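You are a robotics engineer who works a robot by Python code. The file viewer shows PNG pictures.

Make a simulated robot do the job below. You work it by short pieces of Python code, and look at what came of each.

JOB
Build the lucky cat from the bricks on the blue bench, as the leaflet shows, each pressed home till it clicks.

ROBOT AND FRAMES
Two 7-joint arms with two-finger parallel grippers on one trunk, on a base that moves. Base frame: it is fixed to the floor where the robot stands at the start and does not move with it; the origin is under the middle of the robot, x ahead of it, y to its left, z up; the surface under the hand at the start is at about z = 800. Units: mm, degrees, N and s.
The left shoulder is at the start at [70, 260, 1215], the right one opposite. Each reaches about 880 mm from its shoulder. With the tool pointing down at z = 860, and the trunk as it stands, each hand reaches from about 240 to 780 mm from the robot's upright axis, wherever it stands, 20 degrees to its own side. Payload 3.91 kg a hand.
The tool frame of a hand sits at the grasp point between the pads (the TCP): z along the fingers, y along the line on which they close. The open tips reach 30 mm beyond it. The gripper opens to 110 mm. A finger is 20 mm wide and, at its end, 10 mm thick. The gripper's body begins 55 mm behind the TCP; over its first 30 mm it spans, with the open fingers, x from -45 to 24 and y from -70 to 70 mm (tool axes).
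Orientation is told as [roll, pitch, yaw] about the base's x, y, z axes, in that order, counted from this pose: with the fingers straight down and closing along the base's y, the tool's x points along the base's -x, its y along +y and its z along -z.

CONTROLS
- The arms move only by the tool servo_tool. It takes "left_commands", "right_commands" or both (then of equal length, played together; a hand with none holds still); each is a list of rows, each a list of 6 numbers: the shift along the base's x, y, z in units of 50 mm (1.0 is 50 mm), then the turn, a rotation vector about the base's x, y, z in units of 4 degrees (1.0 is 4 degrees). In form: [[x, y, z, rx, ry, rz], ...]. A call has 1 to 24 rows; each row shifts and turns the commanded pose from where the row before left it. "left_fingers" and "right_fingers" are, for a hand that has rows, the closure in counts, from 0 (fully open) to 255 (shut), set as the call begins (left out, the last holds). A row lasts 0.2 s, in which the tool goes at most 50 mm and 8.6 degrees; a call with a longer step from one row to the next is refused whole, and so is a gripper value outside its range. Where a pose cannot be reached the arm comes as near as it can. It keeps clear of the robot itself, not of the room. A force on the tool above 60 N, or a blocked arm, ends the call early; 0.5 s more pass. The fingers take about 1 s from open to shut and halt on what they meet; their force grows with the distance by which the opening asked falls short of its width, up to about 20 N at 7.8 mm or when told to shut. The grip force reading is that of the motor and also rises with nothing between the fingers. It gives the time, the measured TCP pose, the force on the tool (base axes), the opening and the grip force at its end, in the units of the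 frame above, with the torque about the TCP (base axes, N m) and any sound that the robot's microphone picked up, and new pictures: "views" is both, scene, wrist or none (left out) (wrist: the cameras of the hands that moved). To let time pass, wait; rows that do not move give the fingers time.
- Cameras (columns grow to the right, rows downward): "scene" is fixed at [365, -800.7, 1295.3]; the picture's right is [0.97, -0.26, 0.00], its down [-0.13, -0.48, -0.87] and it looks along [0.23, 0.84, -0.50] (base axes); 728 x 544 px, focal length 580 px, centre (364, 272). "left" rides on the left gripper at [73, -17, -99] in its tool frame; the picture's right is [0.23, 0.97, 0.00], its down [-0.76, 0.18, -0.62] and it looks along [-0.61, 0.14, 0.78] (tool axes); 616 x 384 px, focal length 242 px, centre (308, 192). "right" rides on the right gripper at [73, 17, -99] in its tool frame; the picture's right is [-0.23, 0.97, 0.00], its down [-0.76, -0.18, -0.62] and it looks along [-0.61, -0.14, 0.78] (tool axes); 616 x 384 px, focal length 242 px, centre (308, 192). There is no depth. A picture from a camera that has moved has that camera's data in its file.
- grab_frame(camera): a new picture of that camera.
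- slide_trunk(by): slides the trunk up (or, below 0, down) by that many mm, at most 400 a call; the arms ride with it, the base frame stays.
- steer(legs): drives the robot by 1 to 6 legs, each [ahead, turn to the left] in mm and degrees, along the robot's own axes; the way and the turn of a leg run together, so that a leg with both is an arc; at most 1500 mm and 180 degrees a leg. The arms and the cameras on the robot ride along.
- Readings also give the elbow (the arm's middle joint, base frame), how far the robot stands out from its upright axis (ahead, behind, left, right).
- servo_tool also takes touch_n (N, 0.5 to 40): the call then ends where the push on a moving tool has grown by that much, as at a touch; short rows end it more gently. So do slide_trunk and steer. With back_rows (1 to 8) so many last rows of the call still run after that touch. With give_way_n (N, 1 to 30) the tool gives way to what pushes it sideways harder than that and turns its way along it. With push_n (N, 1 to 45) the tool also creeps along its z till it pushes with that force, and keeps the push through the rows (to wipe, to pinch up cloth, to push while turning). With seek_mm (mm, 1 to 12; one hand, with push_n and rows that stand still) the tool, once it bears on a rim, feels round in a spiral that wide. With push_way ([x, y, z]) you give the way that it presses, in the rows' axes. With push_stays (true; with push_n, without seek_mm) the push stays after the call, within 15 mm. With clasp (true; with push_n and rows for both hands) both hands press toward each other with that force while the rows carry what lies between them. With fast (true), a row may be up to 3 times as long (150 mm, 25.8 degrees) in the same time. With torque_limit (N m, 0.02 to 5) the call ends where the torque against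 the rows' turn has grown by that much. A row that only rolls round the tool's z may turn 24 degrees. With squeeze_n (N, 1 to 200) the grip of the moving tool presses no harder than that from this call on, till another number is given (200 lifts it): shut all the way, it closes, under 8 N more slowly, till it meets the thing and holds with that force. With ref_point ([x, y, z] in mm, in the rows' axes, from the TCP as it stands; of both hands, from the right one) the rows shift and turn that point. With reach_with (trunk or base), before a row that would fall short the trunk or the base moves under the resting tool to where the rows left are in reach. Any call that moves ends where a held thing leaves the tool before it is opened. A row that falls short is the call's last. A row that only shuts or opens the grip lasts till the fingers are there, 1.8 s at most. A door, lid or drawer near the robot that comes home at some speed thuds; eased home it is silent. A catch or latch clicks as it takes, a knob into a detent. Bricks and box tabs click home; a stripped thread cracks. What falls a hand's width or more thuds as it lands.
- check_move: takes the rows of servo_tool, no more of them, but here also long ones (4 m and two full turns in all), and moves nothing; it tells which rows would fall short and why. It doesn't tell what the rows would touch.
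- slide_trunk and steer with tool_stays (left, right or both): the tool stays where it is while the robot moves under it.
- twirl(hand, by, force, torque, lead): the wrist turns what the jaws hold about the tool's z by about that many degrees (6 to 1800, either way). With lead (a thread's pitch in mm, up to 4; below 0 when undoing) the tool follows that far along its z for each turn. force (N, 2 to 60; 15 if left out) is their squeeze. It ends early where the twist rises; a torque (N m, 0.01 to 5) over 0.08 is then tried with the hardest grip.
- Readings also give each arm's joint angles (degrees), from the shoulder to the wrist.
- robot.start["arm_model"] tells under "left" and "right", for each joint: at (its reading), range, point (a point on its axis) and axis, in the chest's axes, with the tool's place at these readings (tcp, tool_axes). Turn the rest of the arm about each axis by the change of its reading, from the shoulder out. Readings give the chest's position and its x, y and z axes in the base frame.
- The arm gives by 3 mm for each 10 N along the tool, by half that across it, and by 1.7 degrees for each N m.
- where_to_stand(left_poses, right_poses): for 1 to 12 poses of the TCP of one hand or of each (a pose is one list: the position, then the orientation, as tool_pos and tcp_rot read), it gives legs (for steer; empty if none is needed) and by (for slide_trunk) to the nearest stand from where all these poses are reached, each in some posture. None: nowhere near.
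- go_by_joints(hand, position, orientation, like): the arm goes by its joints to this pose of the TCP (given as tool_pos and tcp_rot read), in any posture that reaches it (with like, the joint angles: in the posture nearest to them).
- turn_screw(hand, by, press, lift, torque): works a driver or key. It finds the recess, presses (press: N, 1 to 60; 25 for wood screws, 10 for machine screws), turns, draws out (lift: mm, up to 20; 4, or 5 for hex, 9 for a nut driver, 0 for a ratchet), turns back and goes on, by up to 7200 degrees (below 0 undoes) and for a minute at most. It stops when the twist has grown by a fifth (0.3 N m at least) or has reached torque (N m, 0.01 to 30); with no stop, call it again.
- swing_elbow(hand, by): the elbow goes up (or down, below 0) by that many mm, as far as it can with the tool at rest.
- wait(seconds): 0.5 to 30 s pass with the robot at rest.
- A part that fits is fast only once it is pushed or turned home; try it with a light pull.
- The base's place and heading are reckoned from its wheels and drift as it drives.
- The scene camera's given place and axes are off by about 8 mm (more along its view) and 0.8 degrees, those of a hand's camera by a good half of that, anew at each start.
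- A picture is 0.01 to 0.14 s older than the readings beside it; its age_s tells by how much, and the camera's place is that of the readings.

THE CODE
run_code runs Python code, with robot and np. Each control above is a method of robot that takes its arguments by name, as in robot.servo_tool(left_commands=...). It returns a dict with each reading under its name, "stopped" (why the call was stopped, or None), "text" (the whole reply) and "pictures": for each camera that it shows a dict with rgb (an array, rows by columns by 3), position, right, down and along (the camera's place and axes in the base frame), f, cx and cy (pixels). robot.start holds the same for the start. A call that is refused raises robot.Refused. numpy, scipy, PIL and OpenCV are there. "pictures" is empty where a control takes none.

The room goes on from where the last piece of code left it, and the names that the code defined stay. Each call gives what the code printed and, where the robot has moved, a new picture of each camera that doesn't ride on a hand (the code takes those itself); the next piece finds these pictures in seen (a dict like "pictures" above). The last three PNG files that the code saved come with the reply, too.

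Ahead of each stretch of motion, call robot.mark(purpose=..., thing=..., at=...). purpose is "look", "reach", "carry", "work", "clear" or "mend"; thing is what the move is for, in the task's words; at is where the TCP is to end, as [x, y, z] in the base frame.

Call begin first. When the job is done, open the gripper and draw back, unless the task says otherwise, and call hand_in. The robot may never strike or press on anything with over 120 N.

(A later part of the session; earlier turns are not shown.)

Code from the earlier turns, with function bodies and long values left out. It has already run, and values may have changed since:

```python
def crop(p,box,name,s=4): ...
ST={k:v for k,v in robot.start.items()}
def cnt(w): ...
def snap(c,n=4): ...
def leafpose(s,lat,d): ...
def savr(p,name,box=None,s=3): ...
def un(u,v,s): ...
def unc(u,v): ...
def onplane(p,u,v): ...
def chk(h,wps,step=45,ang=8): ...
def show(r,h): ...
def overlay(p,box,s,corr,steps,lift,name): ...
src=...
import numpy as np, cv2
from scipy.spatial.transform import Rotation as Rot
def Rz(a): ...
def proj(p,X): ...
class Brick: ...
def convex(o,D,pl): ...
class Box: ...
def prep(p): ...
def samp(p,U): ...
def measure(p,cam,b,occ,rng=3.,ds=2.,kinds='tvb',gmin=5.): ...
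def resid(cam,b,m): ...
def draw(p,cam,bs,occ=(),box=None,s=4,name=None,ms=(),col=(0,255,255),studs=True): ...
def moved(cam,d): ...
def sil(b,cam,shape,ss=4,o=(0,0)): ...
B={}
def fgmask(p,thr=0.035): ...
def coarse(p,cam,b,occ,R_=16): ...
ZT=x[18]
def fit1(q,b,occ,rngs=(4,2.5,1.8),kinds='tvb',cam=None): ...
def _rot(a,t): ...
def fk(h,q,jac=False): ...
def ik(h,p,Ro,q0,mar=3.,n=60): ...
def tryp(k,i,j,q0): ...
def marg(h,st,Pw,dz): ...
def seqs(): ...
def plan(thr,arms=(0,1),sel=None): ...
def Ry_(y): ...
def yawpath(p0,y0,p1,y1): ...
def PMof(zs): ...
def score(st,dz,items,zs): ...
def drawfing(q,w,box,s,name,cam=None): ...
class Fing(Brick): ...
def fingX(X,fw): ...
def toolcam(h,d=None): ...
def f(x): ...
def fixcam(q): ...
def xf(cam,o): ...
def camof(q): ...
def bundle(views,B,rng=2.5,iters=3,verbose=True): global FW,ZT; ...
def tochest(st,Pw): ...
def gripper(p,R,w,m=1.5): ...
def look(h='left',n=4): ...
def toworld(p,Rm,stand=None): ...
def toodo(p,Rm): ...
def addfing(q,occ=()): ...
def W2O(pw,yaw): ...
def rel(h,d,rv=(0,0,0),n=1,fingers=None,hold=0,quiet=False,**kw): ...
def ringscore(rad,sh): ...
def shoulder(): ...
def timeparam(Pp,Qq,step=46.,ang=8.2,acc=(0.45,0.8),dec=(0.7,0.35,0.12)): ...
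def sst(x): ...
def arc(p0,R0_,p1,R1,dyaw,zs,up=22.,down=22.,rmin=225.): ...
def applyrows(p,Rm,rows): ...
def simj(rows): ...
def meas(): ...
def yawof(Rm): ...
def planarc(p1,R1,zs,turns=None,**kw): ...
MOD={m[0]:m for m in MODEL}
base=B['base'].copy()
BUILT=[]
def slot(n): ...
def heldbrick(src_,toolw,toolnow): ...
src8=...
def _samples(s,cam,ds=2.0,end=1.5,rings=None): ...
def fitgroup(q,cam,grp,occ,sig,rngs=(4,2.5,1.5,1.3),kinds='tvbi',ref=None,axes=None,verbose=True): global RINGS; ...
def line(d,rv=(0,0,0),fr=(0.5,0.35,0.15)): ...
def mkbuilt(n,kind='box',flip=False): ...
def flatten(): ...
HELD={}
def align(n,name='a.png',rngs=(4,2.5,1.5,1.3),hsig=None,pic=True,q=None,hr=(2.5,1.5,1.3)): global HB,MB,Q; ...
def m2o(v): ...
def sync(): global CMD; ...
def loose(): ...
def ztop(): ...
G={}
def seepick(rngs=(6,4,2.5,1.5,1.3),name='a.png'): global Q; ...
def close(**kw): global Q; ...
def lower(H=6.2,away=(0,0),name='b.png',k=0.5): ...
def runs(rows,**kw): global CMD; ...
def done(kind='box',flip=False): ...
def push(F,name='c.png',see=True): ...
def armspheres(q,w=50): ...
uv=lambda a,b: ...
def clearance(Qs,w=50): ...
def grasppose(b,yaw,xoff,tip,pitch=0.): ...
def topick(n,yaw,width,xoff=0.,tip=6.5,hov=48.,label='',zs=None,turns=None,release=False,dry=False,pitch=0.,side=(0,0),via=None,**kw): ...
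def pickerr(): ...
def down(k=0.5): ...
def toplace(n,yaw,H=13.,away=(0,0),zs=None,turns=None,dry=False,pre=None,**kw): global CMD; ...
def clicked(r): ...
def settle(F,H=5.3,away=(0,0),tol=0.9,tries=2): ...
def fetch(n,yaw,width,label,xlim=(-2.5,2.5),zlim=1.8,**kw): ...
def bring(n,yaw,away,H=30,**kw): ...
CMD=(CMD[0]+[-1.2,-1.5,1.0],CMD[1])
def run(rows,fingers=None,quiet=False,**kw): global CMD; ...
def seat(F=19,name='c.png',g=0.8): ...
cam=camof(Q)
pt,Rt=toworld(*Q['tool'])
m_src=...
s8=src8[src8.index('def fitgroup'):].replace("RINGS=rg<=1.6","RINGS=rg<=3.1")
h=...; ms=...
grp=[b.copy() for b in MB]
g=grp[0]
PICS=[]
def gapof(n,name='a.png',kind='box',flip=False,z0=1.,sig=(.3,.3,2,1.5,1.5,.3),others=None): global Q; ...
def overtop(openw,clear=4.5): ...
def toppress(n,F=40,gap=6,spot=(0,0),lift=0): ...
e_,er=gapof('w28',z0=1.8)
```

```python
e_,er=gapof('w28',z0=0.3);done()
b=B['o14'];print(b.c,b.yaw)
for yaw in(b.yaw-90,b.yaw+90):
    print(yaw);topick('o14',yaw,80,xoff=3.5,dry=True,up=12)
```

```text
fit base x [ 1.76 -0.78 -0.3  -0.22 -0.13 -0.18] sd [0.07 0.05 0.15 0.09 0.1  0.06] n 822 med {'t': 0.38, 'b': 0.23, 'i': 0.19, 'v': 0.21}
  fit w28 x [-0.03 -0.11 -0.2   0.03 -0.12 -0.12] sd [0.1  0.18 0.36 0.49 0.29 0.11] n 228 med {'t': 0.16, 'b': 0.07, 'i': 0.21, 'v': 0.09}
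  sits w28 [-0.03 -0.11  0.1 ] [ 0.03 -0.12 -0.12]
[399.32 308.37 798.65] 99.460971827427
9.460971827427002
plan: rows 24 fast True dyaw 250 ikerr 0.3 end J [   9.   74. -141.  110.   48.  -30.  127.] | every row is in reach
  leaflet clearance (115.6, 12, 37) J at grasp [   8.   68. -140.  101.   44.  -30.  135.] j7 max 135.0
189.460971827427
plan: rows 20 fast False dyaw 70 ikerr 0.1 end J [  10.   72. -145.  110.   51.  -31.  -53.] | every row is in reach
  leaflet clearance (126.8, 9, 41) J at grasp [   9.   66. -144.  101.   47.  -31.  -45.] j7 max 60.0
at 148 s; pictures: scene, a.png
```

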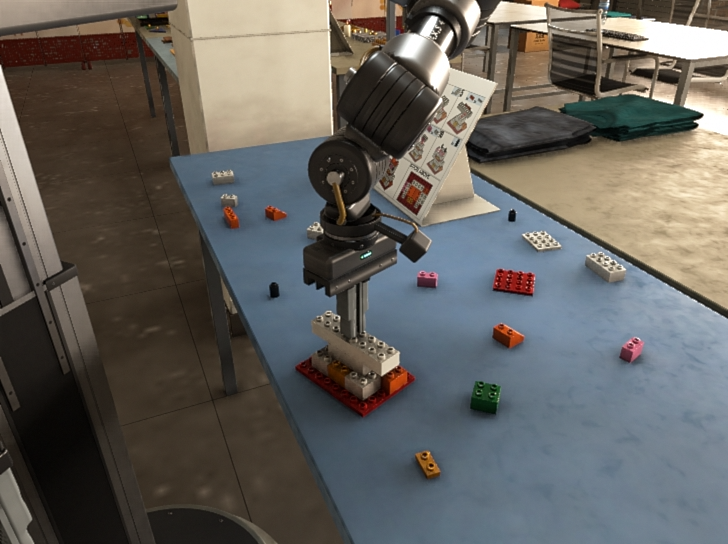

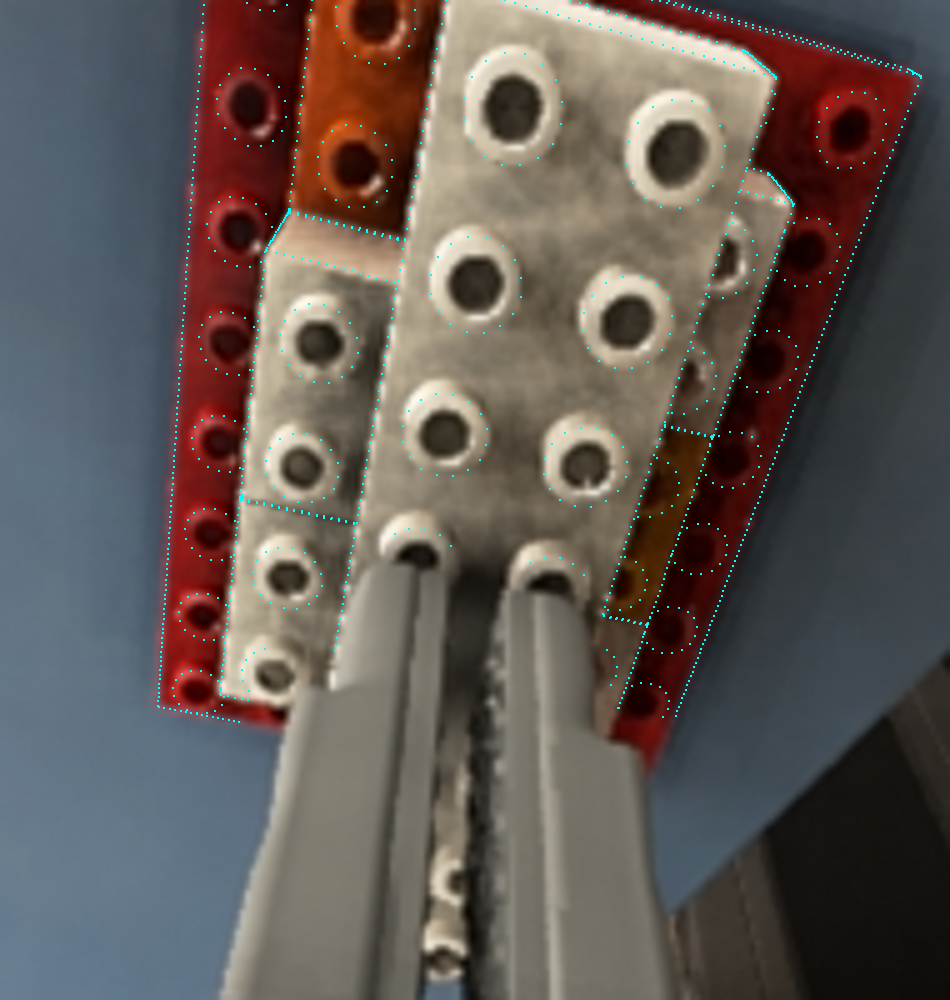

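```python
CMD=(CMD[0]+[0,-0.7,0],CMD[1])
if fetch('o14',B['o14'].yaw+90,80,'orange 1x4 brick',xoff=-4.2,tip=6.5,up=12,xlim=(-1.6,0.8)):
    bring('o14',base.yaw-90,(0,1))
```

```text
plan: rows 20 fast False dyaw 70 ikerr 0.1 end J [  12.   73. -145.  110.   49.  -30.  -53.] | every row is in reach
  leaflet clearance (125.1, 9, 41) J at grasp [  11.   67. -144.  101.   46.  -30.  -44.] j7 max 59.0
 t 152.6 pos [403.3, 310.0, 884.2] [0.3, -0.1, -170.7] F [0.0, -0.1, 0.2] w 80.2 j7 -55.4 lag [-0.01  2.41  1.05]
  fit o14 x [ 1.27 -0.22  0.42  0.06 -0.01  0.04] sd [0.1  0.2  0.39 0.15 0.15 0.23] n 210 med {'t': 0.15, 'b': 0.28, 'i': 0.14, 'v': 0.18}
  brick in tool [-5.16  0.93 85.07] yaw err 0.01 world [399.33 309.66 799.07] 99.5
 t 153.8 pos [404.2, 307.3, 834.8] [0.3, -0.1, -170.7] F [-0.4, 0.8, -1.8] w 80.2 j7 -49.4 lag [ 1.37 -0.42  0.05]
  fit o14 x [ 0.6  -0.31  0.09  0.04  0.    0.37] sd [0.07 0.17 0.23 0.14 0.14 0.23] n 208 med {'t': 0.21, 'b': 0.13, 'i': 0.15, 'v': 0.06}
  brick in tool [-5.58 -1.41 35.83] yaw err -0.3 world [399.52 309.02 798.74] 99.8
  left over [-1.38 -1.41 -0.67]
 t 155.0 pos [404.2, 307.7, 834.6] [0.3, -0.1, -170.7] F [0.1, 0.2, 0.7] w 63.3 j7 -49.3 lag [ 1.17  0.05 -0.15]
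  fit o14 x [-0.34  0.1   0.09 -0.    0.06 -0.02] sd [0.26 0.12 0.35 0.27 0.45 0.25] n 165 med {'t': 0.52, 'b': 0.06, 'i': 0.19}
  held [-5.9   0.1  35.92]
plan: rows 20 fast False dyaw 20 ikerr 0.3 end J [ 54.  30. -92. 110. -81. -36.  56.] | every row is in reach
  leaflet clearance (122.2, 9, 35) j7 max 59.0
 t 159.5 pos [544.0, -209.2, 908.6] [0.3, 0.1, -151.1] F [0.0, -0.2, -0.5] w 63.3 j7 59.2 lag [-1.07  0.27 -0.78]
  fit base x [-1.58 -0.86 -1.03  0.14 -0.01 -0.09] sd [0.06 0.11 0.16 0.12 0.1  0.09] n 761 med {'t': 0.52, 'b': 0.13, 'i': 0.24, 'v': 0.25}
  fit o14 x [-0.59  0.06  0.7   0.01  1.03 -0.03] sd [0.29 0.13 0.42 0.27 0.43 0.24] n 161 med {'t': 0.28, 'b': 0.11, 'i': 0.34}
  ERR [ 0.98  3.72 28.69] rot [ 1.09 -0.09 -0.26] in tool [-6.29  0.16 36.73] | model [ 516.79 -222.61  797.56] -60.73
 t 161.1 pos [543.1, -210.0, 884.8] [0.1, 0.1, -150.6] F [0.0, 0.3, -0.2] w 63.3 j7 55.5 lag [ 0.55 -0.74 -2.07]
  fit base x [ 0.72 -0.41 -0.76  0.14 -0.04 -0.1 ] sd [0.06 0.1  0.14 0.11 0.09 0.09] n 703 med {'t': 0.35, 'b': 0.19, 'i': 0.24, 'v': 0.34}
  fit o14 x [-0.1   0.02  0.06  0.02  1.58 -0.06] sd [0.33 0.12 0.45 0.27 0.5  0.24] n 161 med {'t': 0.13, 'b': 0.49, 'i': 0.41}
  ERR [-0.09  2.67  5.62] rot [ 1.63 -0.06  0.35] in tool [-5.7   0.12 36.14] | model [ 516.87 -223.37  797.83] -60.83
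at 161 s; pictures: scene, a.png, b.png
```

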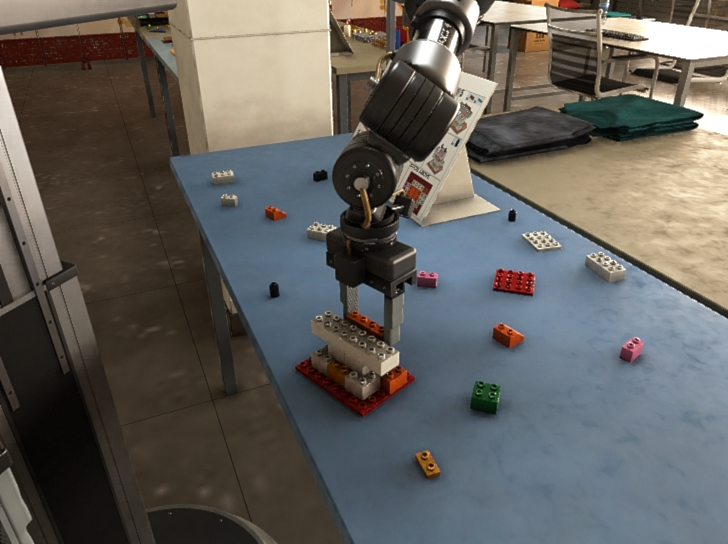

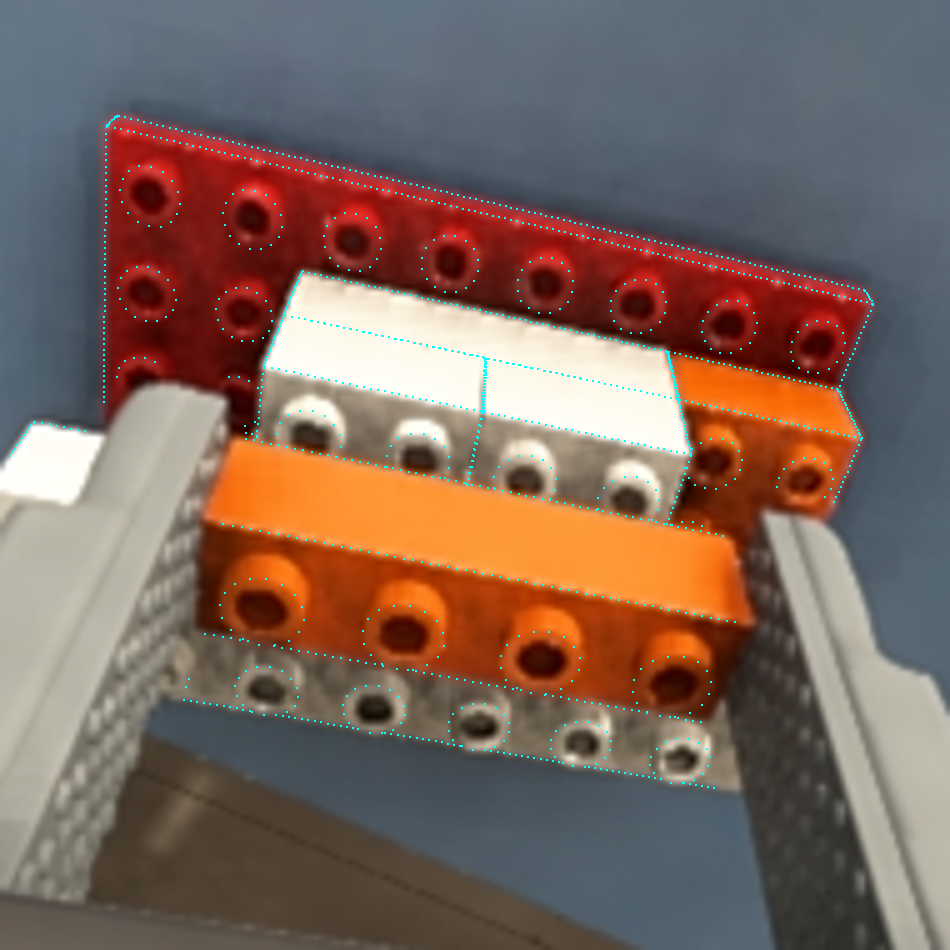

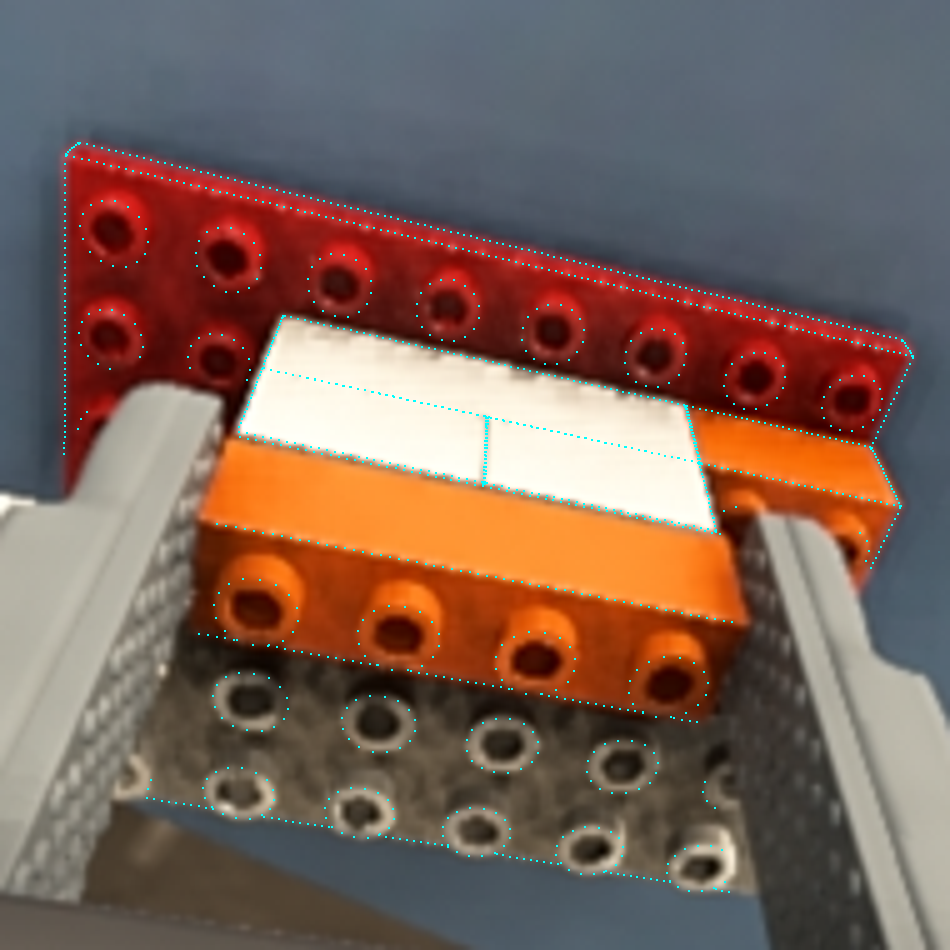

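```python
lower(H=5.6,away=(0,-0.1),k=0)
e_,er=G['e']
if np.hypot(e_[0],e_[1])<1.7: r=seat(15,g=0.9)
```

```text
t 161.8 pos [539.5, -210.7, 886.2] [0.3, 0.3, -151.0] F [0.4, -0.2, 0.3] w 63.3 j7 55.8 lag [-0.75  0.09 -0.34]
  fit base x [ 0.01 -0.74 -0.85  0.11 -0.02  0.1 ] sd [0.07 0.1  0.14 0.11 0.09 0.09] n 700 med {'t': 0.21, 'b': 0.67, 'i': 0.35, 'v': 0.46}
  fit o14 x [-0.52  0.04  0.51  0.03  0.92 -0.07] sd [0.29 0.12 0.41 0.27 0.42 0.23] n 164 med {'t': 0.14, 'b': 0.1, 'i': 0.39}
  ERR [ 0.03 -0.24  6.24] rot [ 1.11 -0.03 -0.13] in tool [-6.25  0.14 36.53] | model [ 516.33 -223.75  797.76] -60.72
 t 164.3 pos [540.1, -210.7, 879.3] [0.2, 0.3, -151.0] F [0.0, 0.4, -0.1] w 63.3 j7 54.5 lag [-0.21 -0.05  7.54]
   >> heard: click
   >> stopped in row 10 (left hand): the force on the tool changed by as much as was asked; the commanded pose now lies on the row's line, as far along as t
  fit base x [-0.59  0.17 -0.25  0.14  0.01 -0.31] sd [0.06 0.1  0.13 0.11 0.09 0.1 ] n 742 med {'t': 0.43, 'b': 0.25, 'i': 0.29, 'v': 0.31}
  fit o14 x [-0.63  0.06  0.62  0.03  0.72 -0.04] sd [0.48 0.13 0.6  0.34 1.34 0.27] n 88 med {'t': 0.12, 'b': 0.4, 'i': 0.38}
  ERR [ 0.14 -0.46 -0.81] rot [0.81 0.01 0.1 ] in tool [-6.4   0.16 36.62] | model [ 516.22 -222.98  798.34] -61.04
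at 164 s; pictures: scene, b.png, c.png
```

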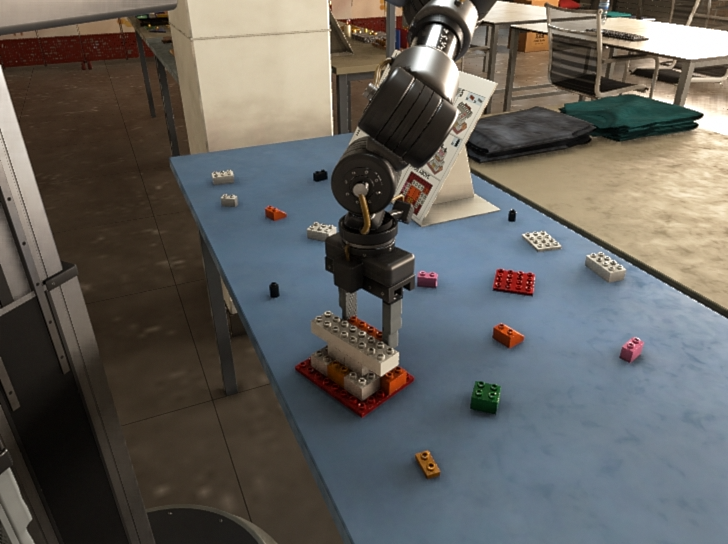

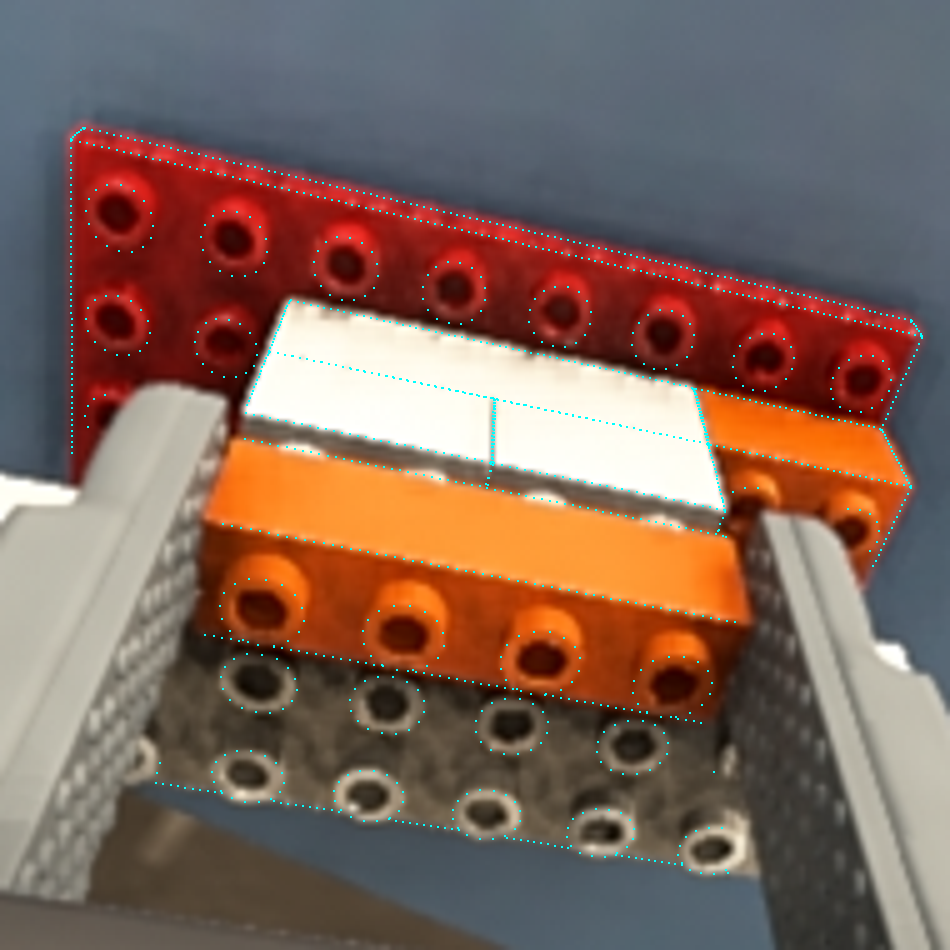

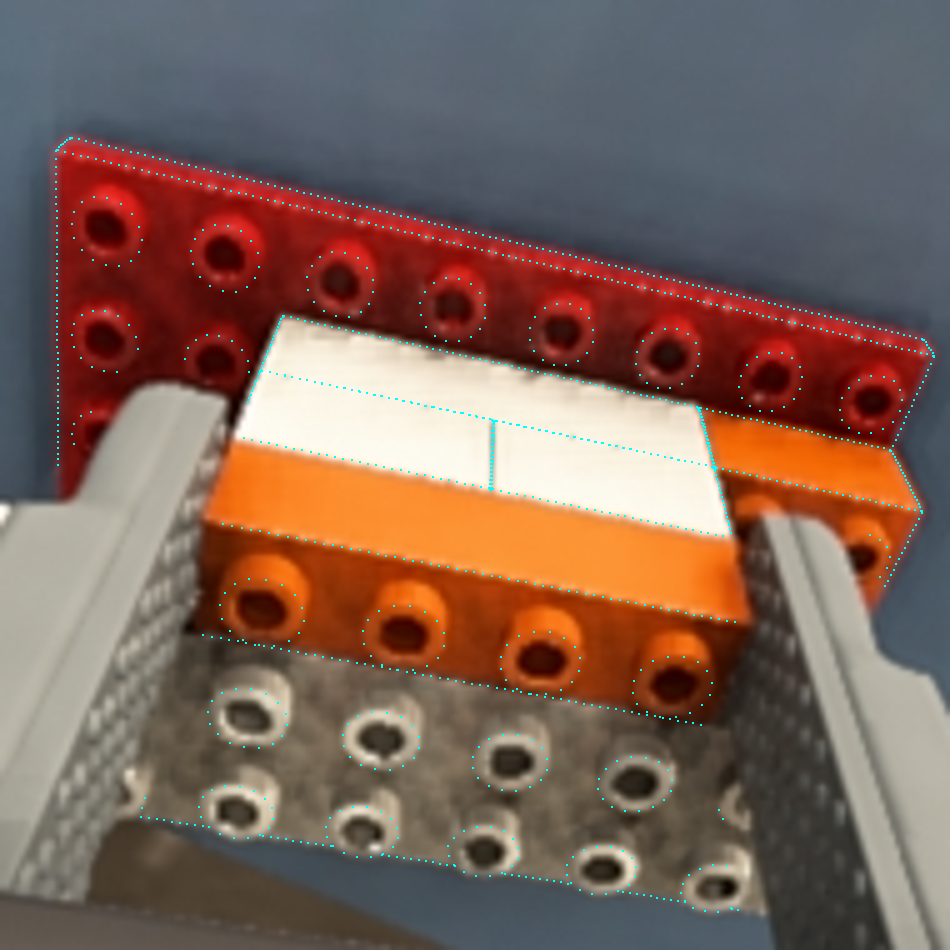

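```python
done()
if fetch('r44',B['r44'].yaw,80,'red 4x4 plate',tip=1.6,release=74,up=24,zlim=1.0):
    if toplace('r44',base.yaw+180,H=12): lower(H=6.0)
```

```text
plan: rows 12 fast False dyaw -62 ikerr 0.4 end J [  70.   48. -118.   70.  -46.    1.  -56.] | every row is in reach
  leaflet clearance (181.6, 14, 19) J at grasp [  64.   43. -119.   60.  -41.    4.  -58.] j7 max 58.0
 t 167.9 pos [833.0, -73.5, 877.5] [0.3, 0.0, 147.0] F [0.6, 0.2, -0.8] w 80.1 j7 -57.1 lag [ 2.15  1.41 -0.74]
  fit r44 x [ 1.44 -0.01 -1.25  0.05  0.07  0.27] sd [0.14 0.06 0.27 0.14 0.14 0.13] n 399 med {'t': 0.36, 'b': 0.14, 'i': 0.18, 'v': 0.3}
  brick in tool [-3.13  2.31 79.04] yaw err -0.6 world [830.73 -71.64 797.4 ] 147.8
 t 169.2 pos [828.3, -74.5, 830.9] [0.4, 0.0, 147.6] F [0.2, 0.0, 0.3] w 80.1 j7 -58.3 lag [-0.12 -0.02  0.2 ]
  fit r44 x [ 1.8   0.13 -0.13  0.03  0.07  0.49] sd [0.12 0.05 0.19 0.13 0.13 0.11] n 392 med {'t': 0.46, 'b': 0.15, 'i': 0.15, 'v': 0.75}
  brick in tool [-0.   -0.79 31.87] yaw err -0.18 world [830.35 -71.57 798.52] 148.0
  left over [-0.   -0.79  0.27]
 t 170.3 pos [827.9, -74.7, 830.8] [0.1, 0.0, 147.9] F [0.3, 0.2, 0.1] w 62.8 j7 -58.0 lag [-0.51 -0.22  0.07]
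  fit r44 x [ 0.6  -0.   -0.01 -0.11  0.15 -0.06] sd [0.12 0.05 0.2  0.22 0.22 0.12] n 352 med {'t': 0.47, 'b': 0.08, 'i': 0.19, 'v': 0.44}
  held [ 0.61  0.01 31.86]
plan: rows 12 fast False dyaw -29 ikerr 0.2 end J [  68.   21. -118.  111.  -63.  -31.  -23.] | every row is in reach
  leaflet clearance (181.7, 0, 19) j7 max 57.0
 t 173.1 pos [516.3, -226.1, 904.6] [0.2, -0.1, 118.9] F [-0.3, 0.3, 0.0] w 62.8 j7 -23.4 lag [ 1.76 -1.94 -1.92]
  fit base x [ 0.67  0.48 -0.05 -0.09 -0.18  0.02] sd [0.06 0.05 0.15 0.07 0.07 0.05] n 768 med {'t': 0.35, 'b': 0.24, 'i': 0.23, 'v': 0.19}
  fit r44 x [-0.25 -0.09  0.48 -0.03  0.21 -0.01] sd [0.12 0.06 0.21 0.21 0.22 0.11] n 347 med {'t': 0.18, 'b': 0.09, 'i': 0.24, 'v': 0.76}
  ERR [ 1.98  0.86 10.25] rot [-0.17 -0.04  0.05] in tool [ 0.38 -0.07 32.34] | model [ 516.98 -223.56  798.61] -61.02
 t 174.1 pos [514.0, -224.0, 900.7] [0.2, -0.1, 118.9] F [-0.6, -0.5, -0.3] w 62.8 j7 -23.8 lag [-0.28 -0.1  -1.28]
  fit base x [-0.35 -0.13 -0.13  0.01 -0.2   0.12] sd [0.06 0.05 0.14 0.06 0.07 0.05] n 779 med {'t': 0.32, 'b': 0.11, 'i': 0.22, 'v': 0.22}
  fit r44 x [-0.26 -0.09  0.48 -0.04  0.17  0.02] sd [0.12 0.06 0.21 0.21 0.22 0.11] n 345 med {'t': 0.2, 'b': 0.12, 'i': 0.23, 'v': 0.39}
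  ERR [-0.69  0.14  6.04] rot [-0.16  0.04 -0.02] in tool [ 0.37 -0.07 32.34] | model [ 516.82 -223.5   798.52] -60.9
at 174 s; pictures: scene, a.png, b.png
```

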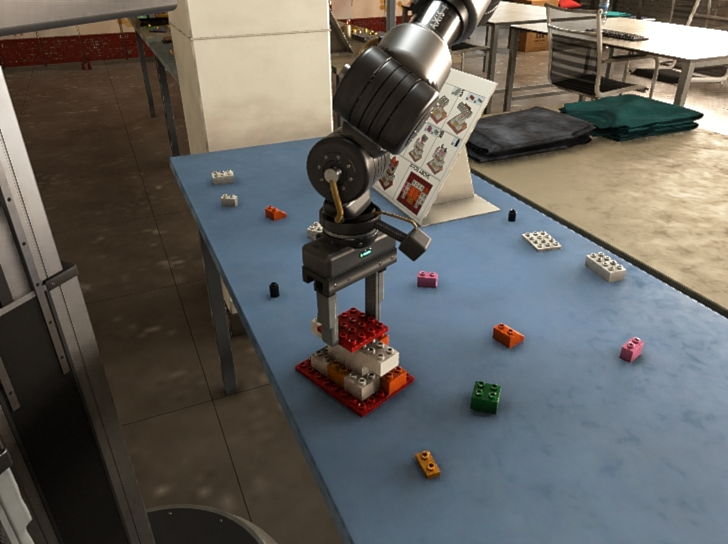

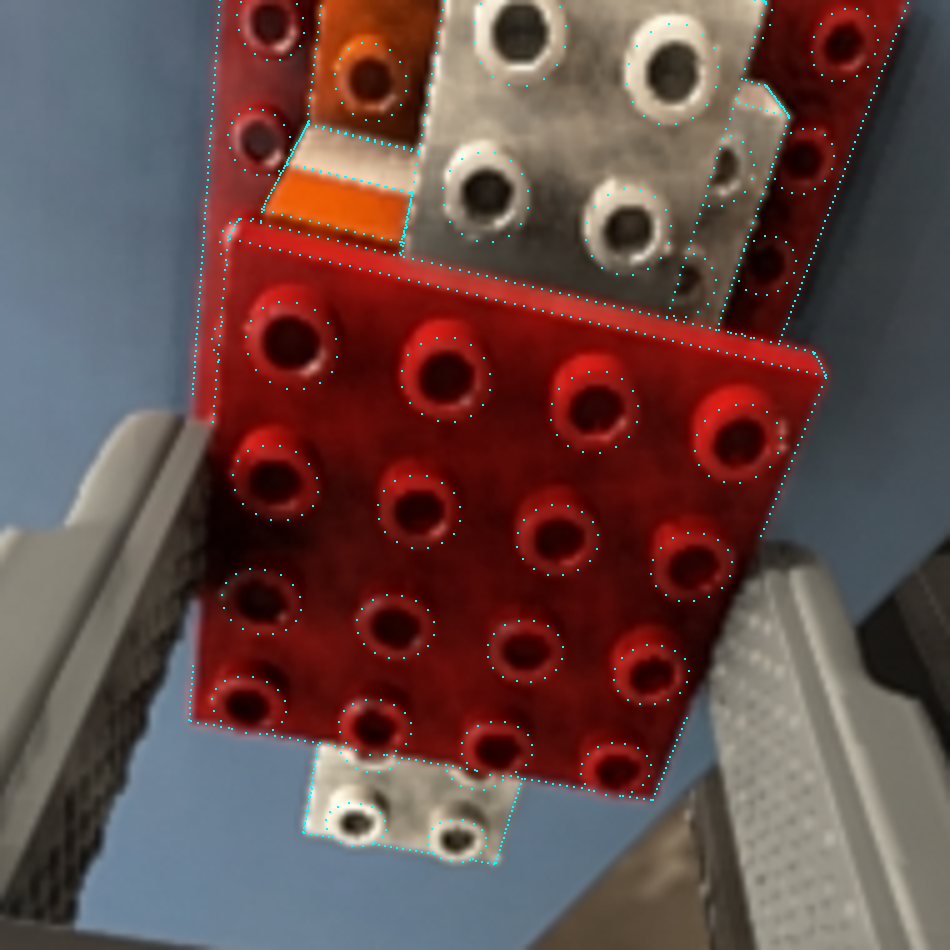

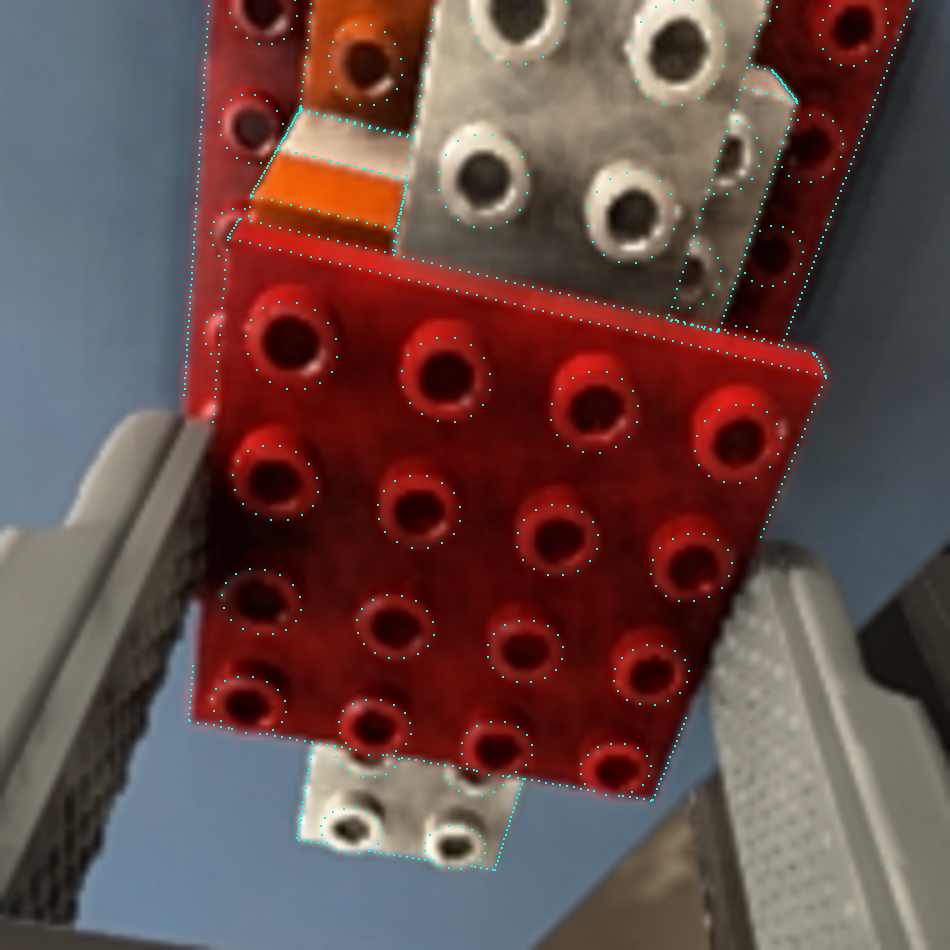

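```python
r=seat(15,g=0.8);e_,er=G['e']
if np.abs(e_[:2]).max()<0.6 and e_[2]<3.5 and not clicked(r):
    overtop(71,clear=5);e_,er=gapof('r44',z0=e_[2]+.3)
    if np.abs(e_[:2]).max()<0.8 and e_[2]<3.7:
        r=toppress('r44',gap=22,spot=(0,8));e_,er=gapof('r44',z0=0.5,name='b.png')
```

```text
t 176.2 pos [514.8, -224.7, 897.4] [-0.1, 0.0, 119.0] F [0.4, -0.7, 0.1] w 62.8 j7 -24.0 lag [ 0.39 -0.26 10.15]
   >> stopped in row 8 (left hand): the force on the tool changed by as much as was asked; the commanded pose now lies on the row's line, as far along as th
  fit base x [-0.36 -0.26 -0.02 -0.01 -0.16 -0.05] sd [0.06 0.05 0.13 0.06 0.07 0.05] n 782 med {'t': 0.31, 'b': 0.32, 'i': 0.23, 'v': 0.26}
  fit r44 x [-0.28 -0.08  0.51 -0.05  0.18 -0.03] sd [0.13 0.06 0.22 0.23 0.22 0.11] n 344 med {'t': 0.18, 'b': 0.16, 'i': 0.21, 'v': 0.58}
  ERR [-0.31 -0.1   2.26] rot [ 0.15 -0.17  0.06] in tool [ 0.35 -0.07 32.38] | model [ 516.49 -223.48  798.63] -60.95
 t 177.3 pos [515.4, -224.3, 909.1] [-0.1, 0.1, 118.9] F [0.0, 0.1, 0.4] w 71.0 j7 -22.0 lag [ 0.99  0.14 -2.04]
  fit base x [-0.29  1.39 -0.07  0.04 -0.15  0.06] sd [0.06 0.05 0.14 0.06 0.07 0.05] n 847 med {'t': 0.32, 'b': 0.29, 'i': 0.21, 'v': 0.22}
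  fit r44 x [-0.29 -0.14 -0.42  0.13 -0.16  0.07] sd [0.13 0.06 0.21 0.28 0.22 0.12] n 392 med {'t': 0.2, 'b': 0.19, 'i': 0.22, 'v': 0.41}
  sits r44 [-0.29 -0.14  2.14] [ 0.13 -0.16  0.07]
  to spot [ 0.34  8.21 -5.73]
 t 180.7 pos [522.0, -221.4, 904.9] [-0.1, 0.0, 118.7] F [1.1, -0.1, 2.7] w 22.2 j7 -24.9 lag [ 0.1  -0.66 19.07]
   >> heard: click
   >> stopped in row 12 (left hand): the force on the tool changed by as much as was asked; the commanded pose now lies on the row's line, as far along as t
CLICK
  fit base x [ 0.25 -1.7   0.26 -0.03 -0.22  0.02] sd [0.06 0.06 0.14 0.07 0.07 0.06] n 827 med {'t': 0.43, 'b': 0.17, 'i': 0.22, 'v': 0.15}
  fit r44 x [-0.1   0.01 -1.19  0.49 -0.28 -0.02] sd [0.16 0.1  0.26 0.42 0.31 0.16] n 213 med {'t': 0.23, 'b': 0.27, 'i': 0.27, 'v': 0.19}
  sits r44 [-0.1   0.01 -0.69] [ 0.49 -0.28 -0.02]
at 181 s; pictures: scene, c.png, a.png, b.png
```

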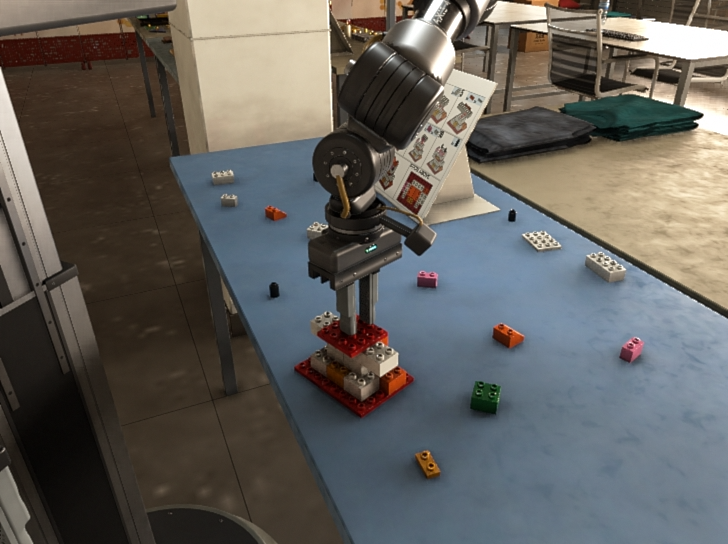

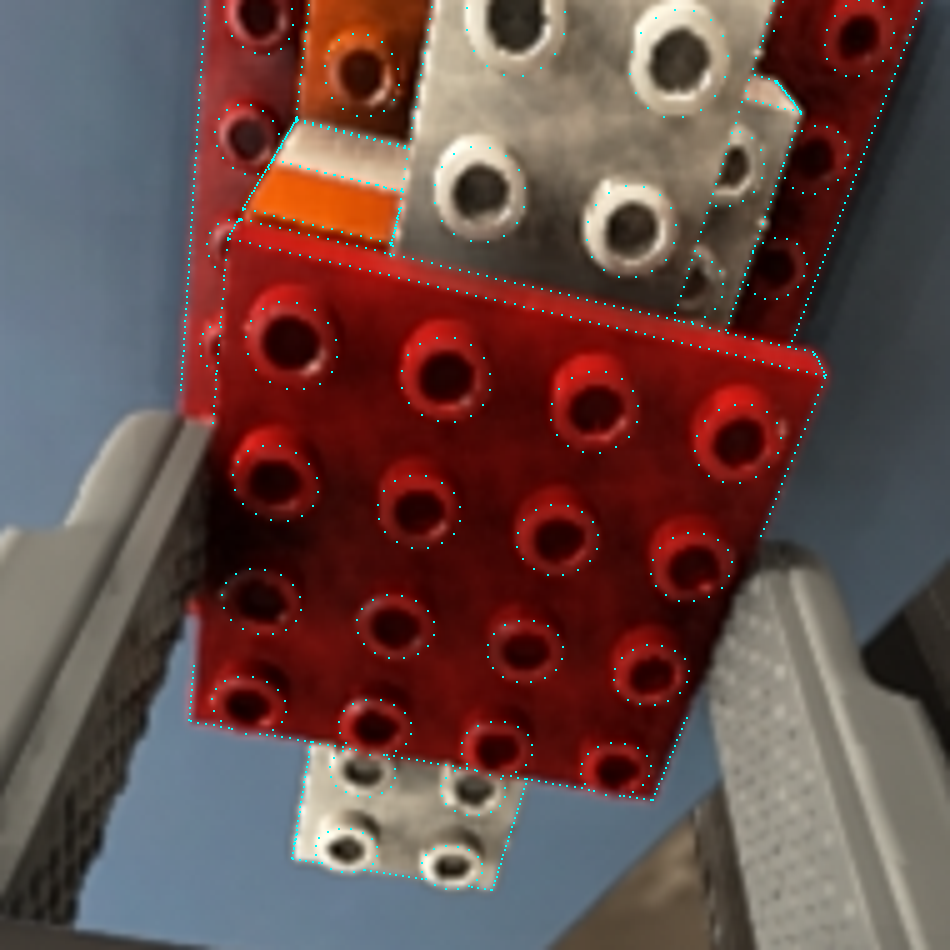

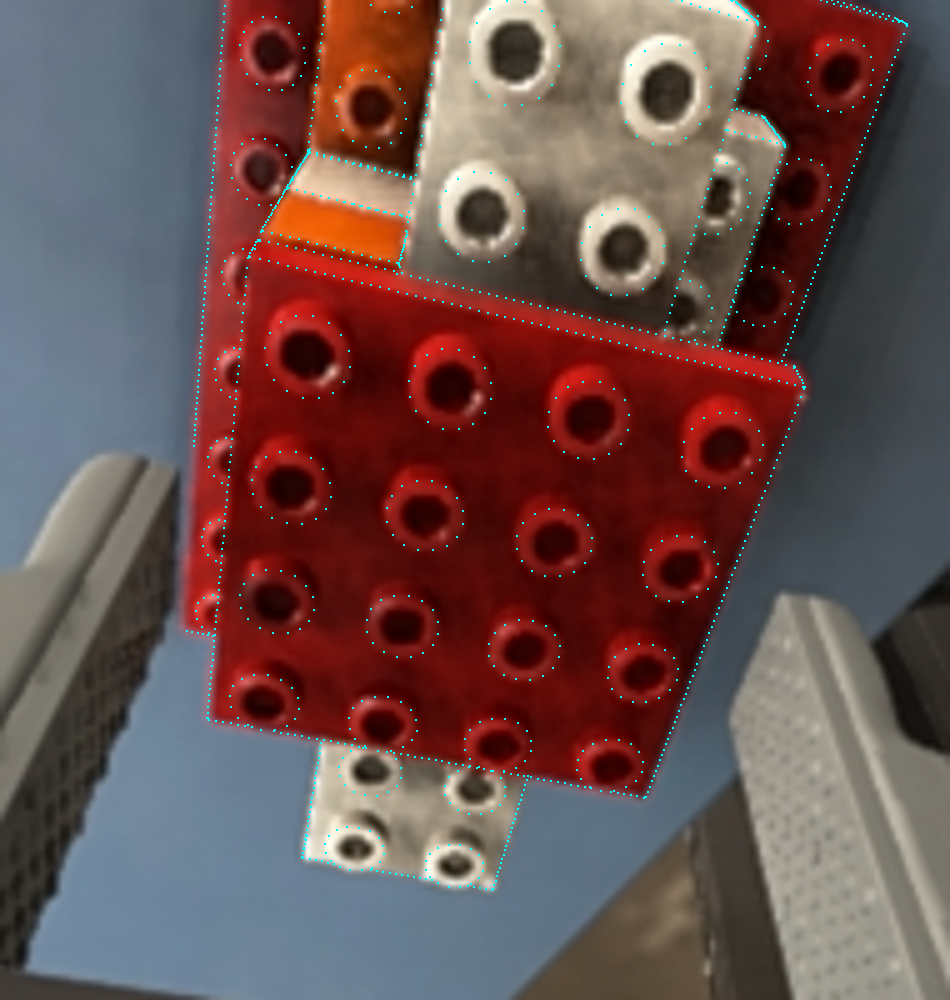

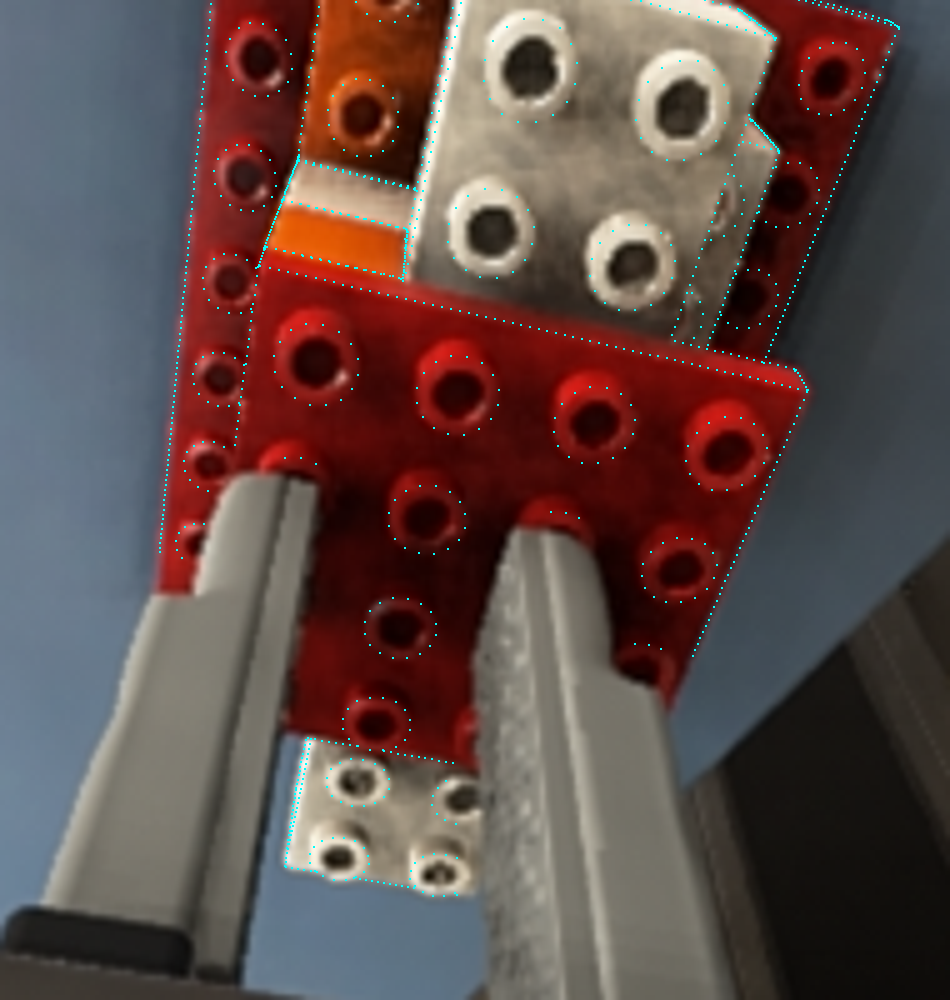

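```python
done()
if topick('am12',B['am12'].yaw,13.5,label='amber 1x2 plate',tip=6.4+4.2+2.8,hov=40,up=12):
    le=down()
```

```text
plan: rows 8 fast False dyaw -26 ikerr 0.4 end J [  71.    1. -119.   71.  -57.   -9.  -65.] | every row is in reach
  leaflet clearance (364.4, 0, 5) J at grasp [  67.   -1. -121.   63.  -53.   -8.  -69.] j7 max 69.0
 t 182.8 pos [553.5, -394.9, 881.3] [0.2, 0.1, 93.1] F [0.1, -0.1, -0.8] w 13.3 j7 -65.3 lag [-0.67  0.62 -0.75]
  fit am12 x [ 1.32  0.71 -0.07  0.    0.01  0.67] sd [0.29 0.1  0.62 0.15 0.15 0.55] n 104 med {'t': 0.17, 'b': 0.09, 'i': 0.17, 'v': 0.29}
  brick in tool [-1.06  0.58 81.78] yaw err -0.68 world [ 555.17 -392.43  798.58] 93.9
 t 183.8 pos [552.2, -393.7, 842.5] [0.2, 0.1, 93.7] F [0.1, -0.6, 0.3] w 13.3 j7 -68.9 lag [-1.21  0.56 -1.06]
  fit am12 x [ 1.09  0.59 -0.14  0.    0.01  0.55] sd [0.34 0.17 0.6  0.15 0.15 0.79] n 69 med {'t': 0.23, 'b': 0.39, 'i': 0.22, 'v': 0.14}
  brick in tool [ 1.16 -0.41 43.92] yaw err -0.16 world [ 555.3  -392.64  798.51] 93.8
  left over [ 1.16 -0.41  0.52]
at 184 s; pictures: scene, a.png, b.png
```

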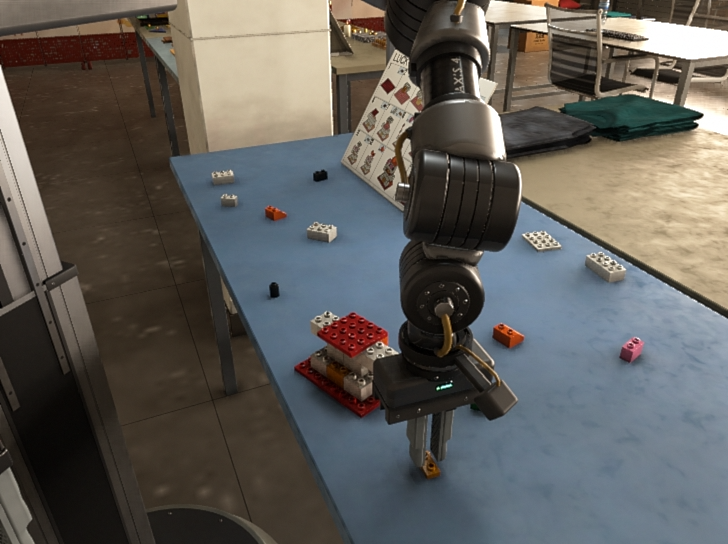

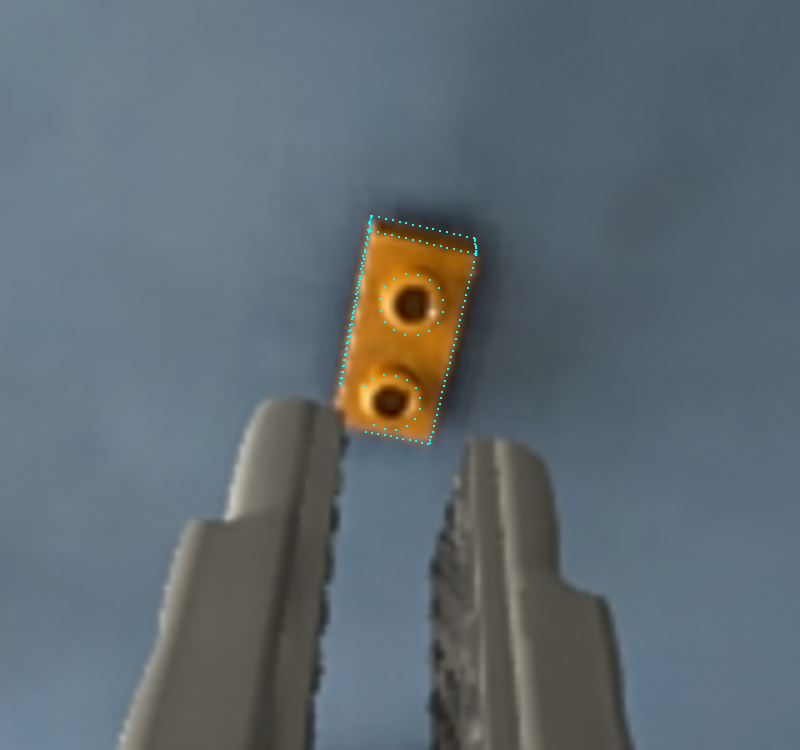

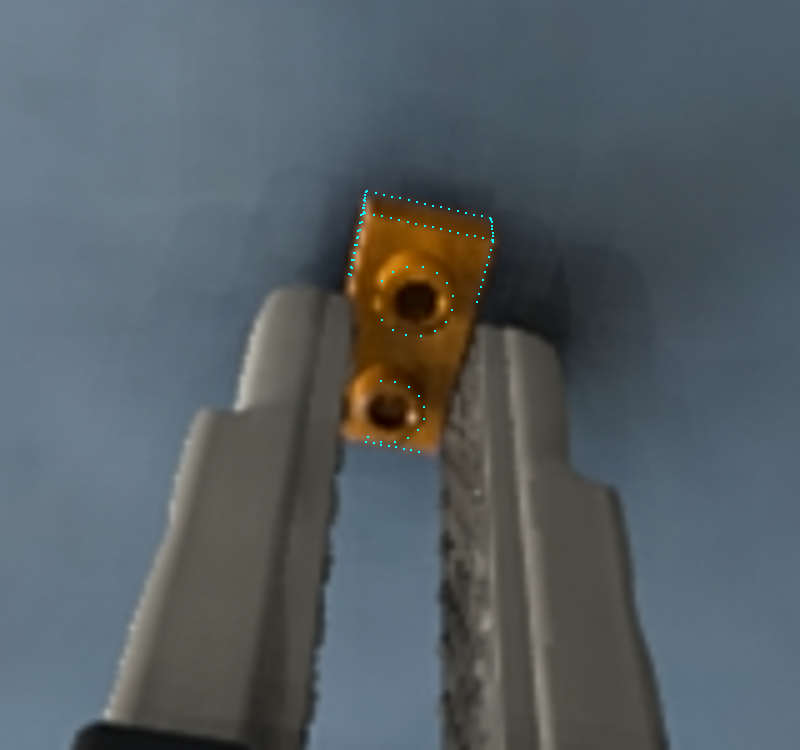

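```python
def touchdown(hh,g=0.9):
    d=pickerr();dz=G['in'][2]-30-hh;n=int(np.ceil((dz+3-1)/1.5))
    r=runs(line([g*d[0],g*d[1],-1],fr=(1,))+line([0,0,-1.5*n],fr=[1/n]*n),touch_n=2.5)
    seepick((3,2.5,1.5,1.3),'b.png');return r
r=touchdown(6.4)
if r['stopped'] and abs(G['in'][2]-36.4)<1.6 and abs(G['in'][0])<1.6:
    close()
    u=proj(camof(Q),toworld(*Q['tool'])[0]+[0,0,-30]).round().astype(int);crop(Q,(u[0]-50,u[1]-50,u[0]+50,u[1]+50),'c.png',8)
```

```text
t 185.7 pos [553.3, -394.6, 835.9] [0.2, 0.0, 93.6] F [-0.5, -0.5, 0.6] w 13.3 j7 -69.8 lag [-0.36  0.59  4.  ]
   >> stopped in row 7 (left hand): the force on the tool changed by as much as was asked; the commanded pose now lies on the row's line, as far along as th
  fit am12 x [ 0.24  1.4  -0.09  0.    0.01  0.47] sd [0.37 0.16 0.59 0.15 0.15 0.72] n 64 med {'t': 0.23, 'b': 0.46, 'i': 0.15, 'v': 0.02}
  brick in tool [ 0.52  1.02 37.16] yaw err 0.04 world [ 554.54 -393.55  798.57] 93.7
 t 186.2 pos [553.2, -394.8, 836.1] [0.2, 0.0, 93.6] F [0.0, -0.2, 1.2] w 8.7 j7 -69.8 lag [-0.46  0.39  0.2 ]
  fit am12 x [ 0.03 -0.25  0.05 -0.    0.06  0.03] sd [0.29 0.15 0.47 0.3  0.61 0.37] n 51 med {'t': 0.22, 'b': 0.41, 'i': 0.17, 'v': 0.06}
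  held [ 0.57 -0.25 37.2 ]
at 186 s; pictures: scene, b.png, c.png
```

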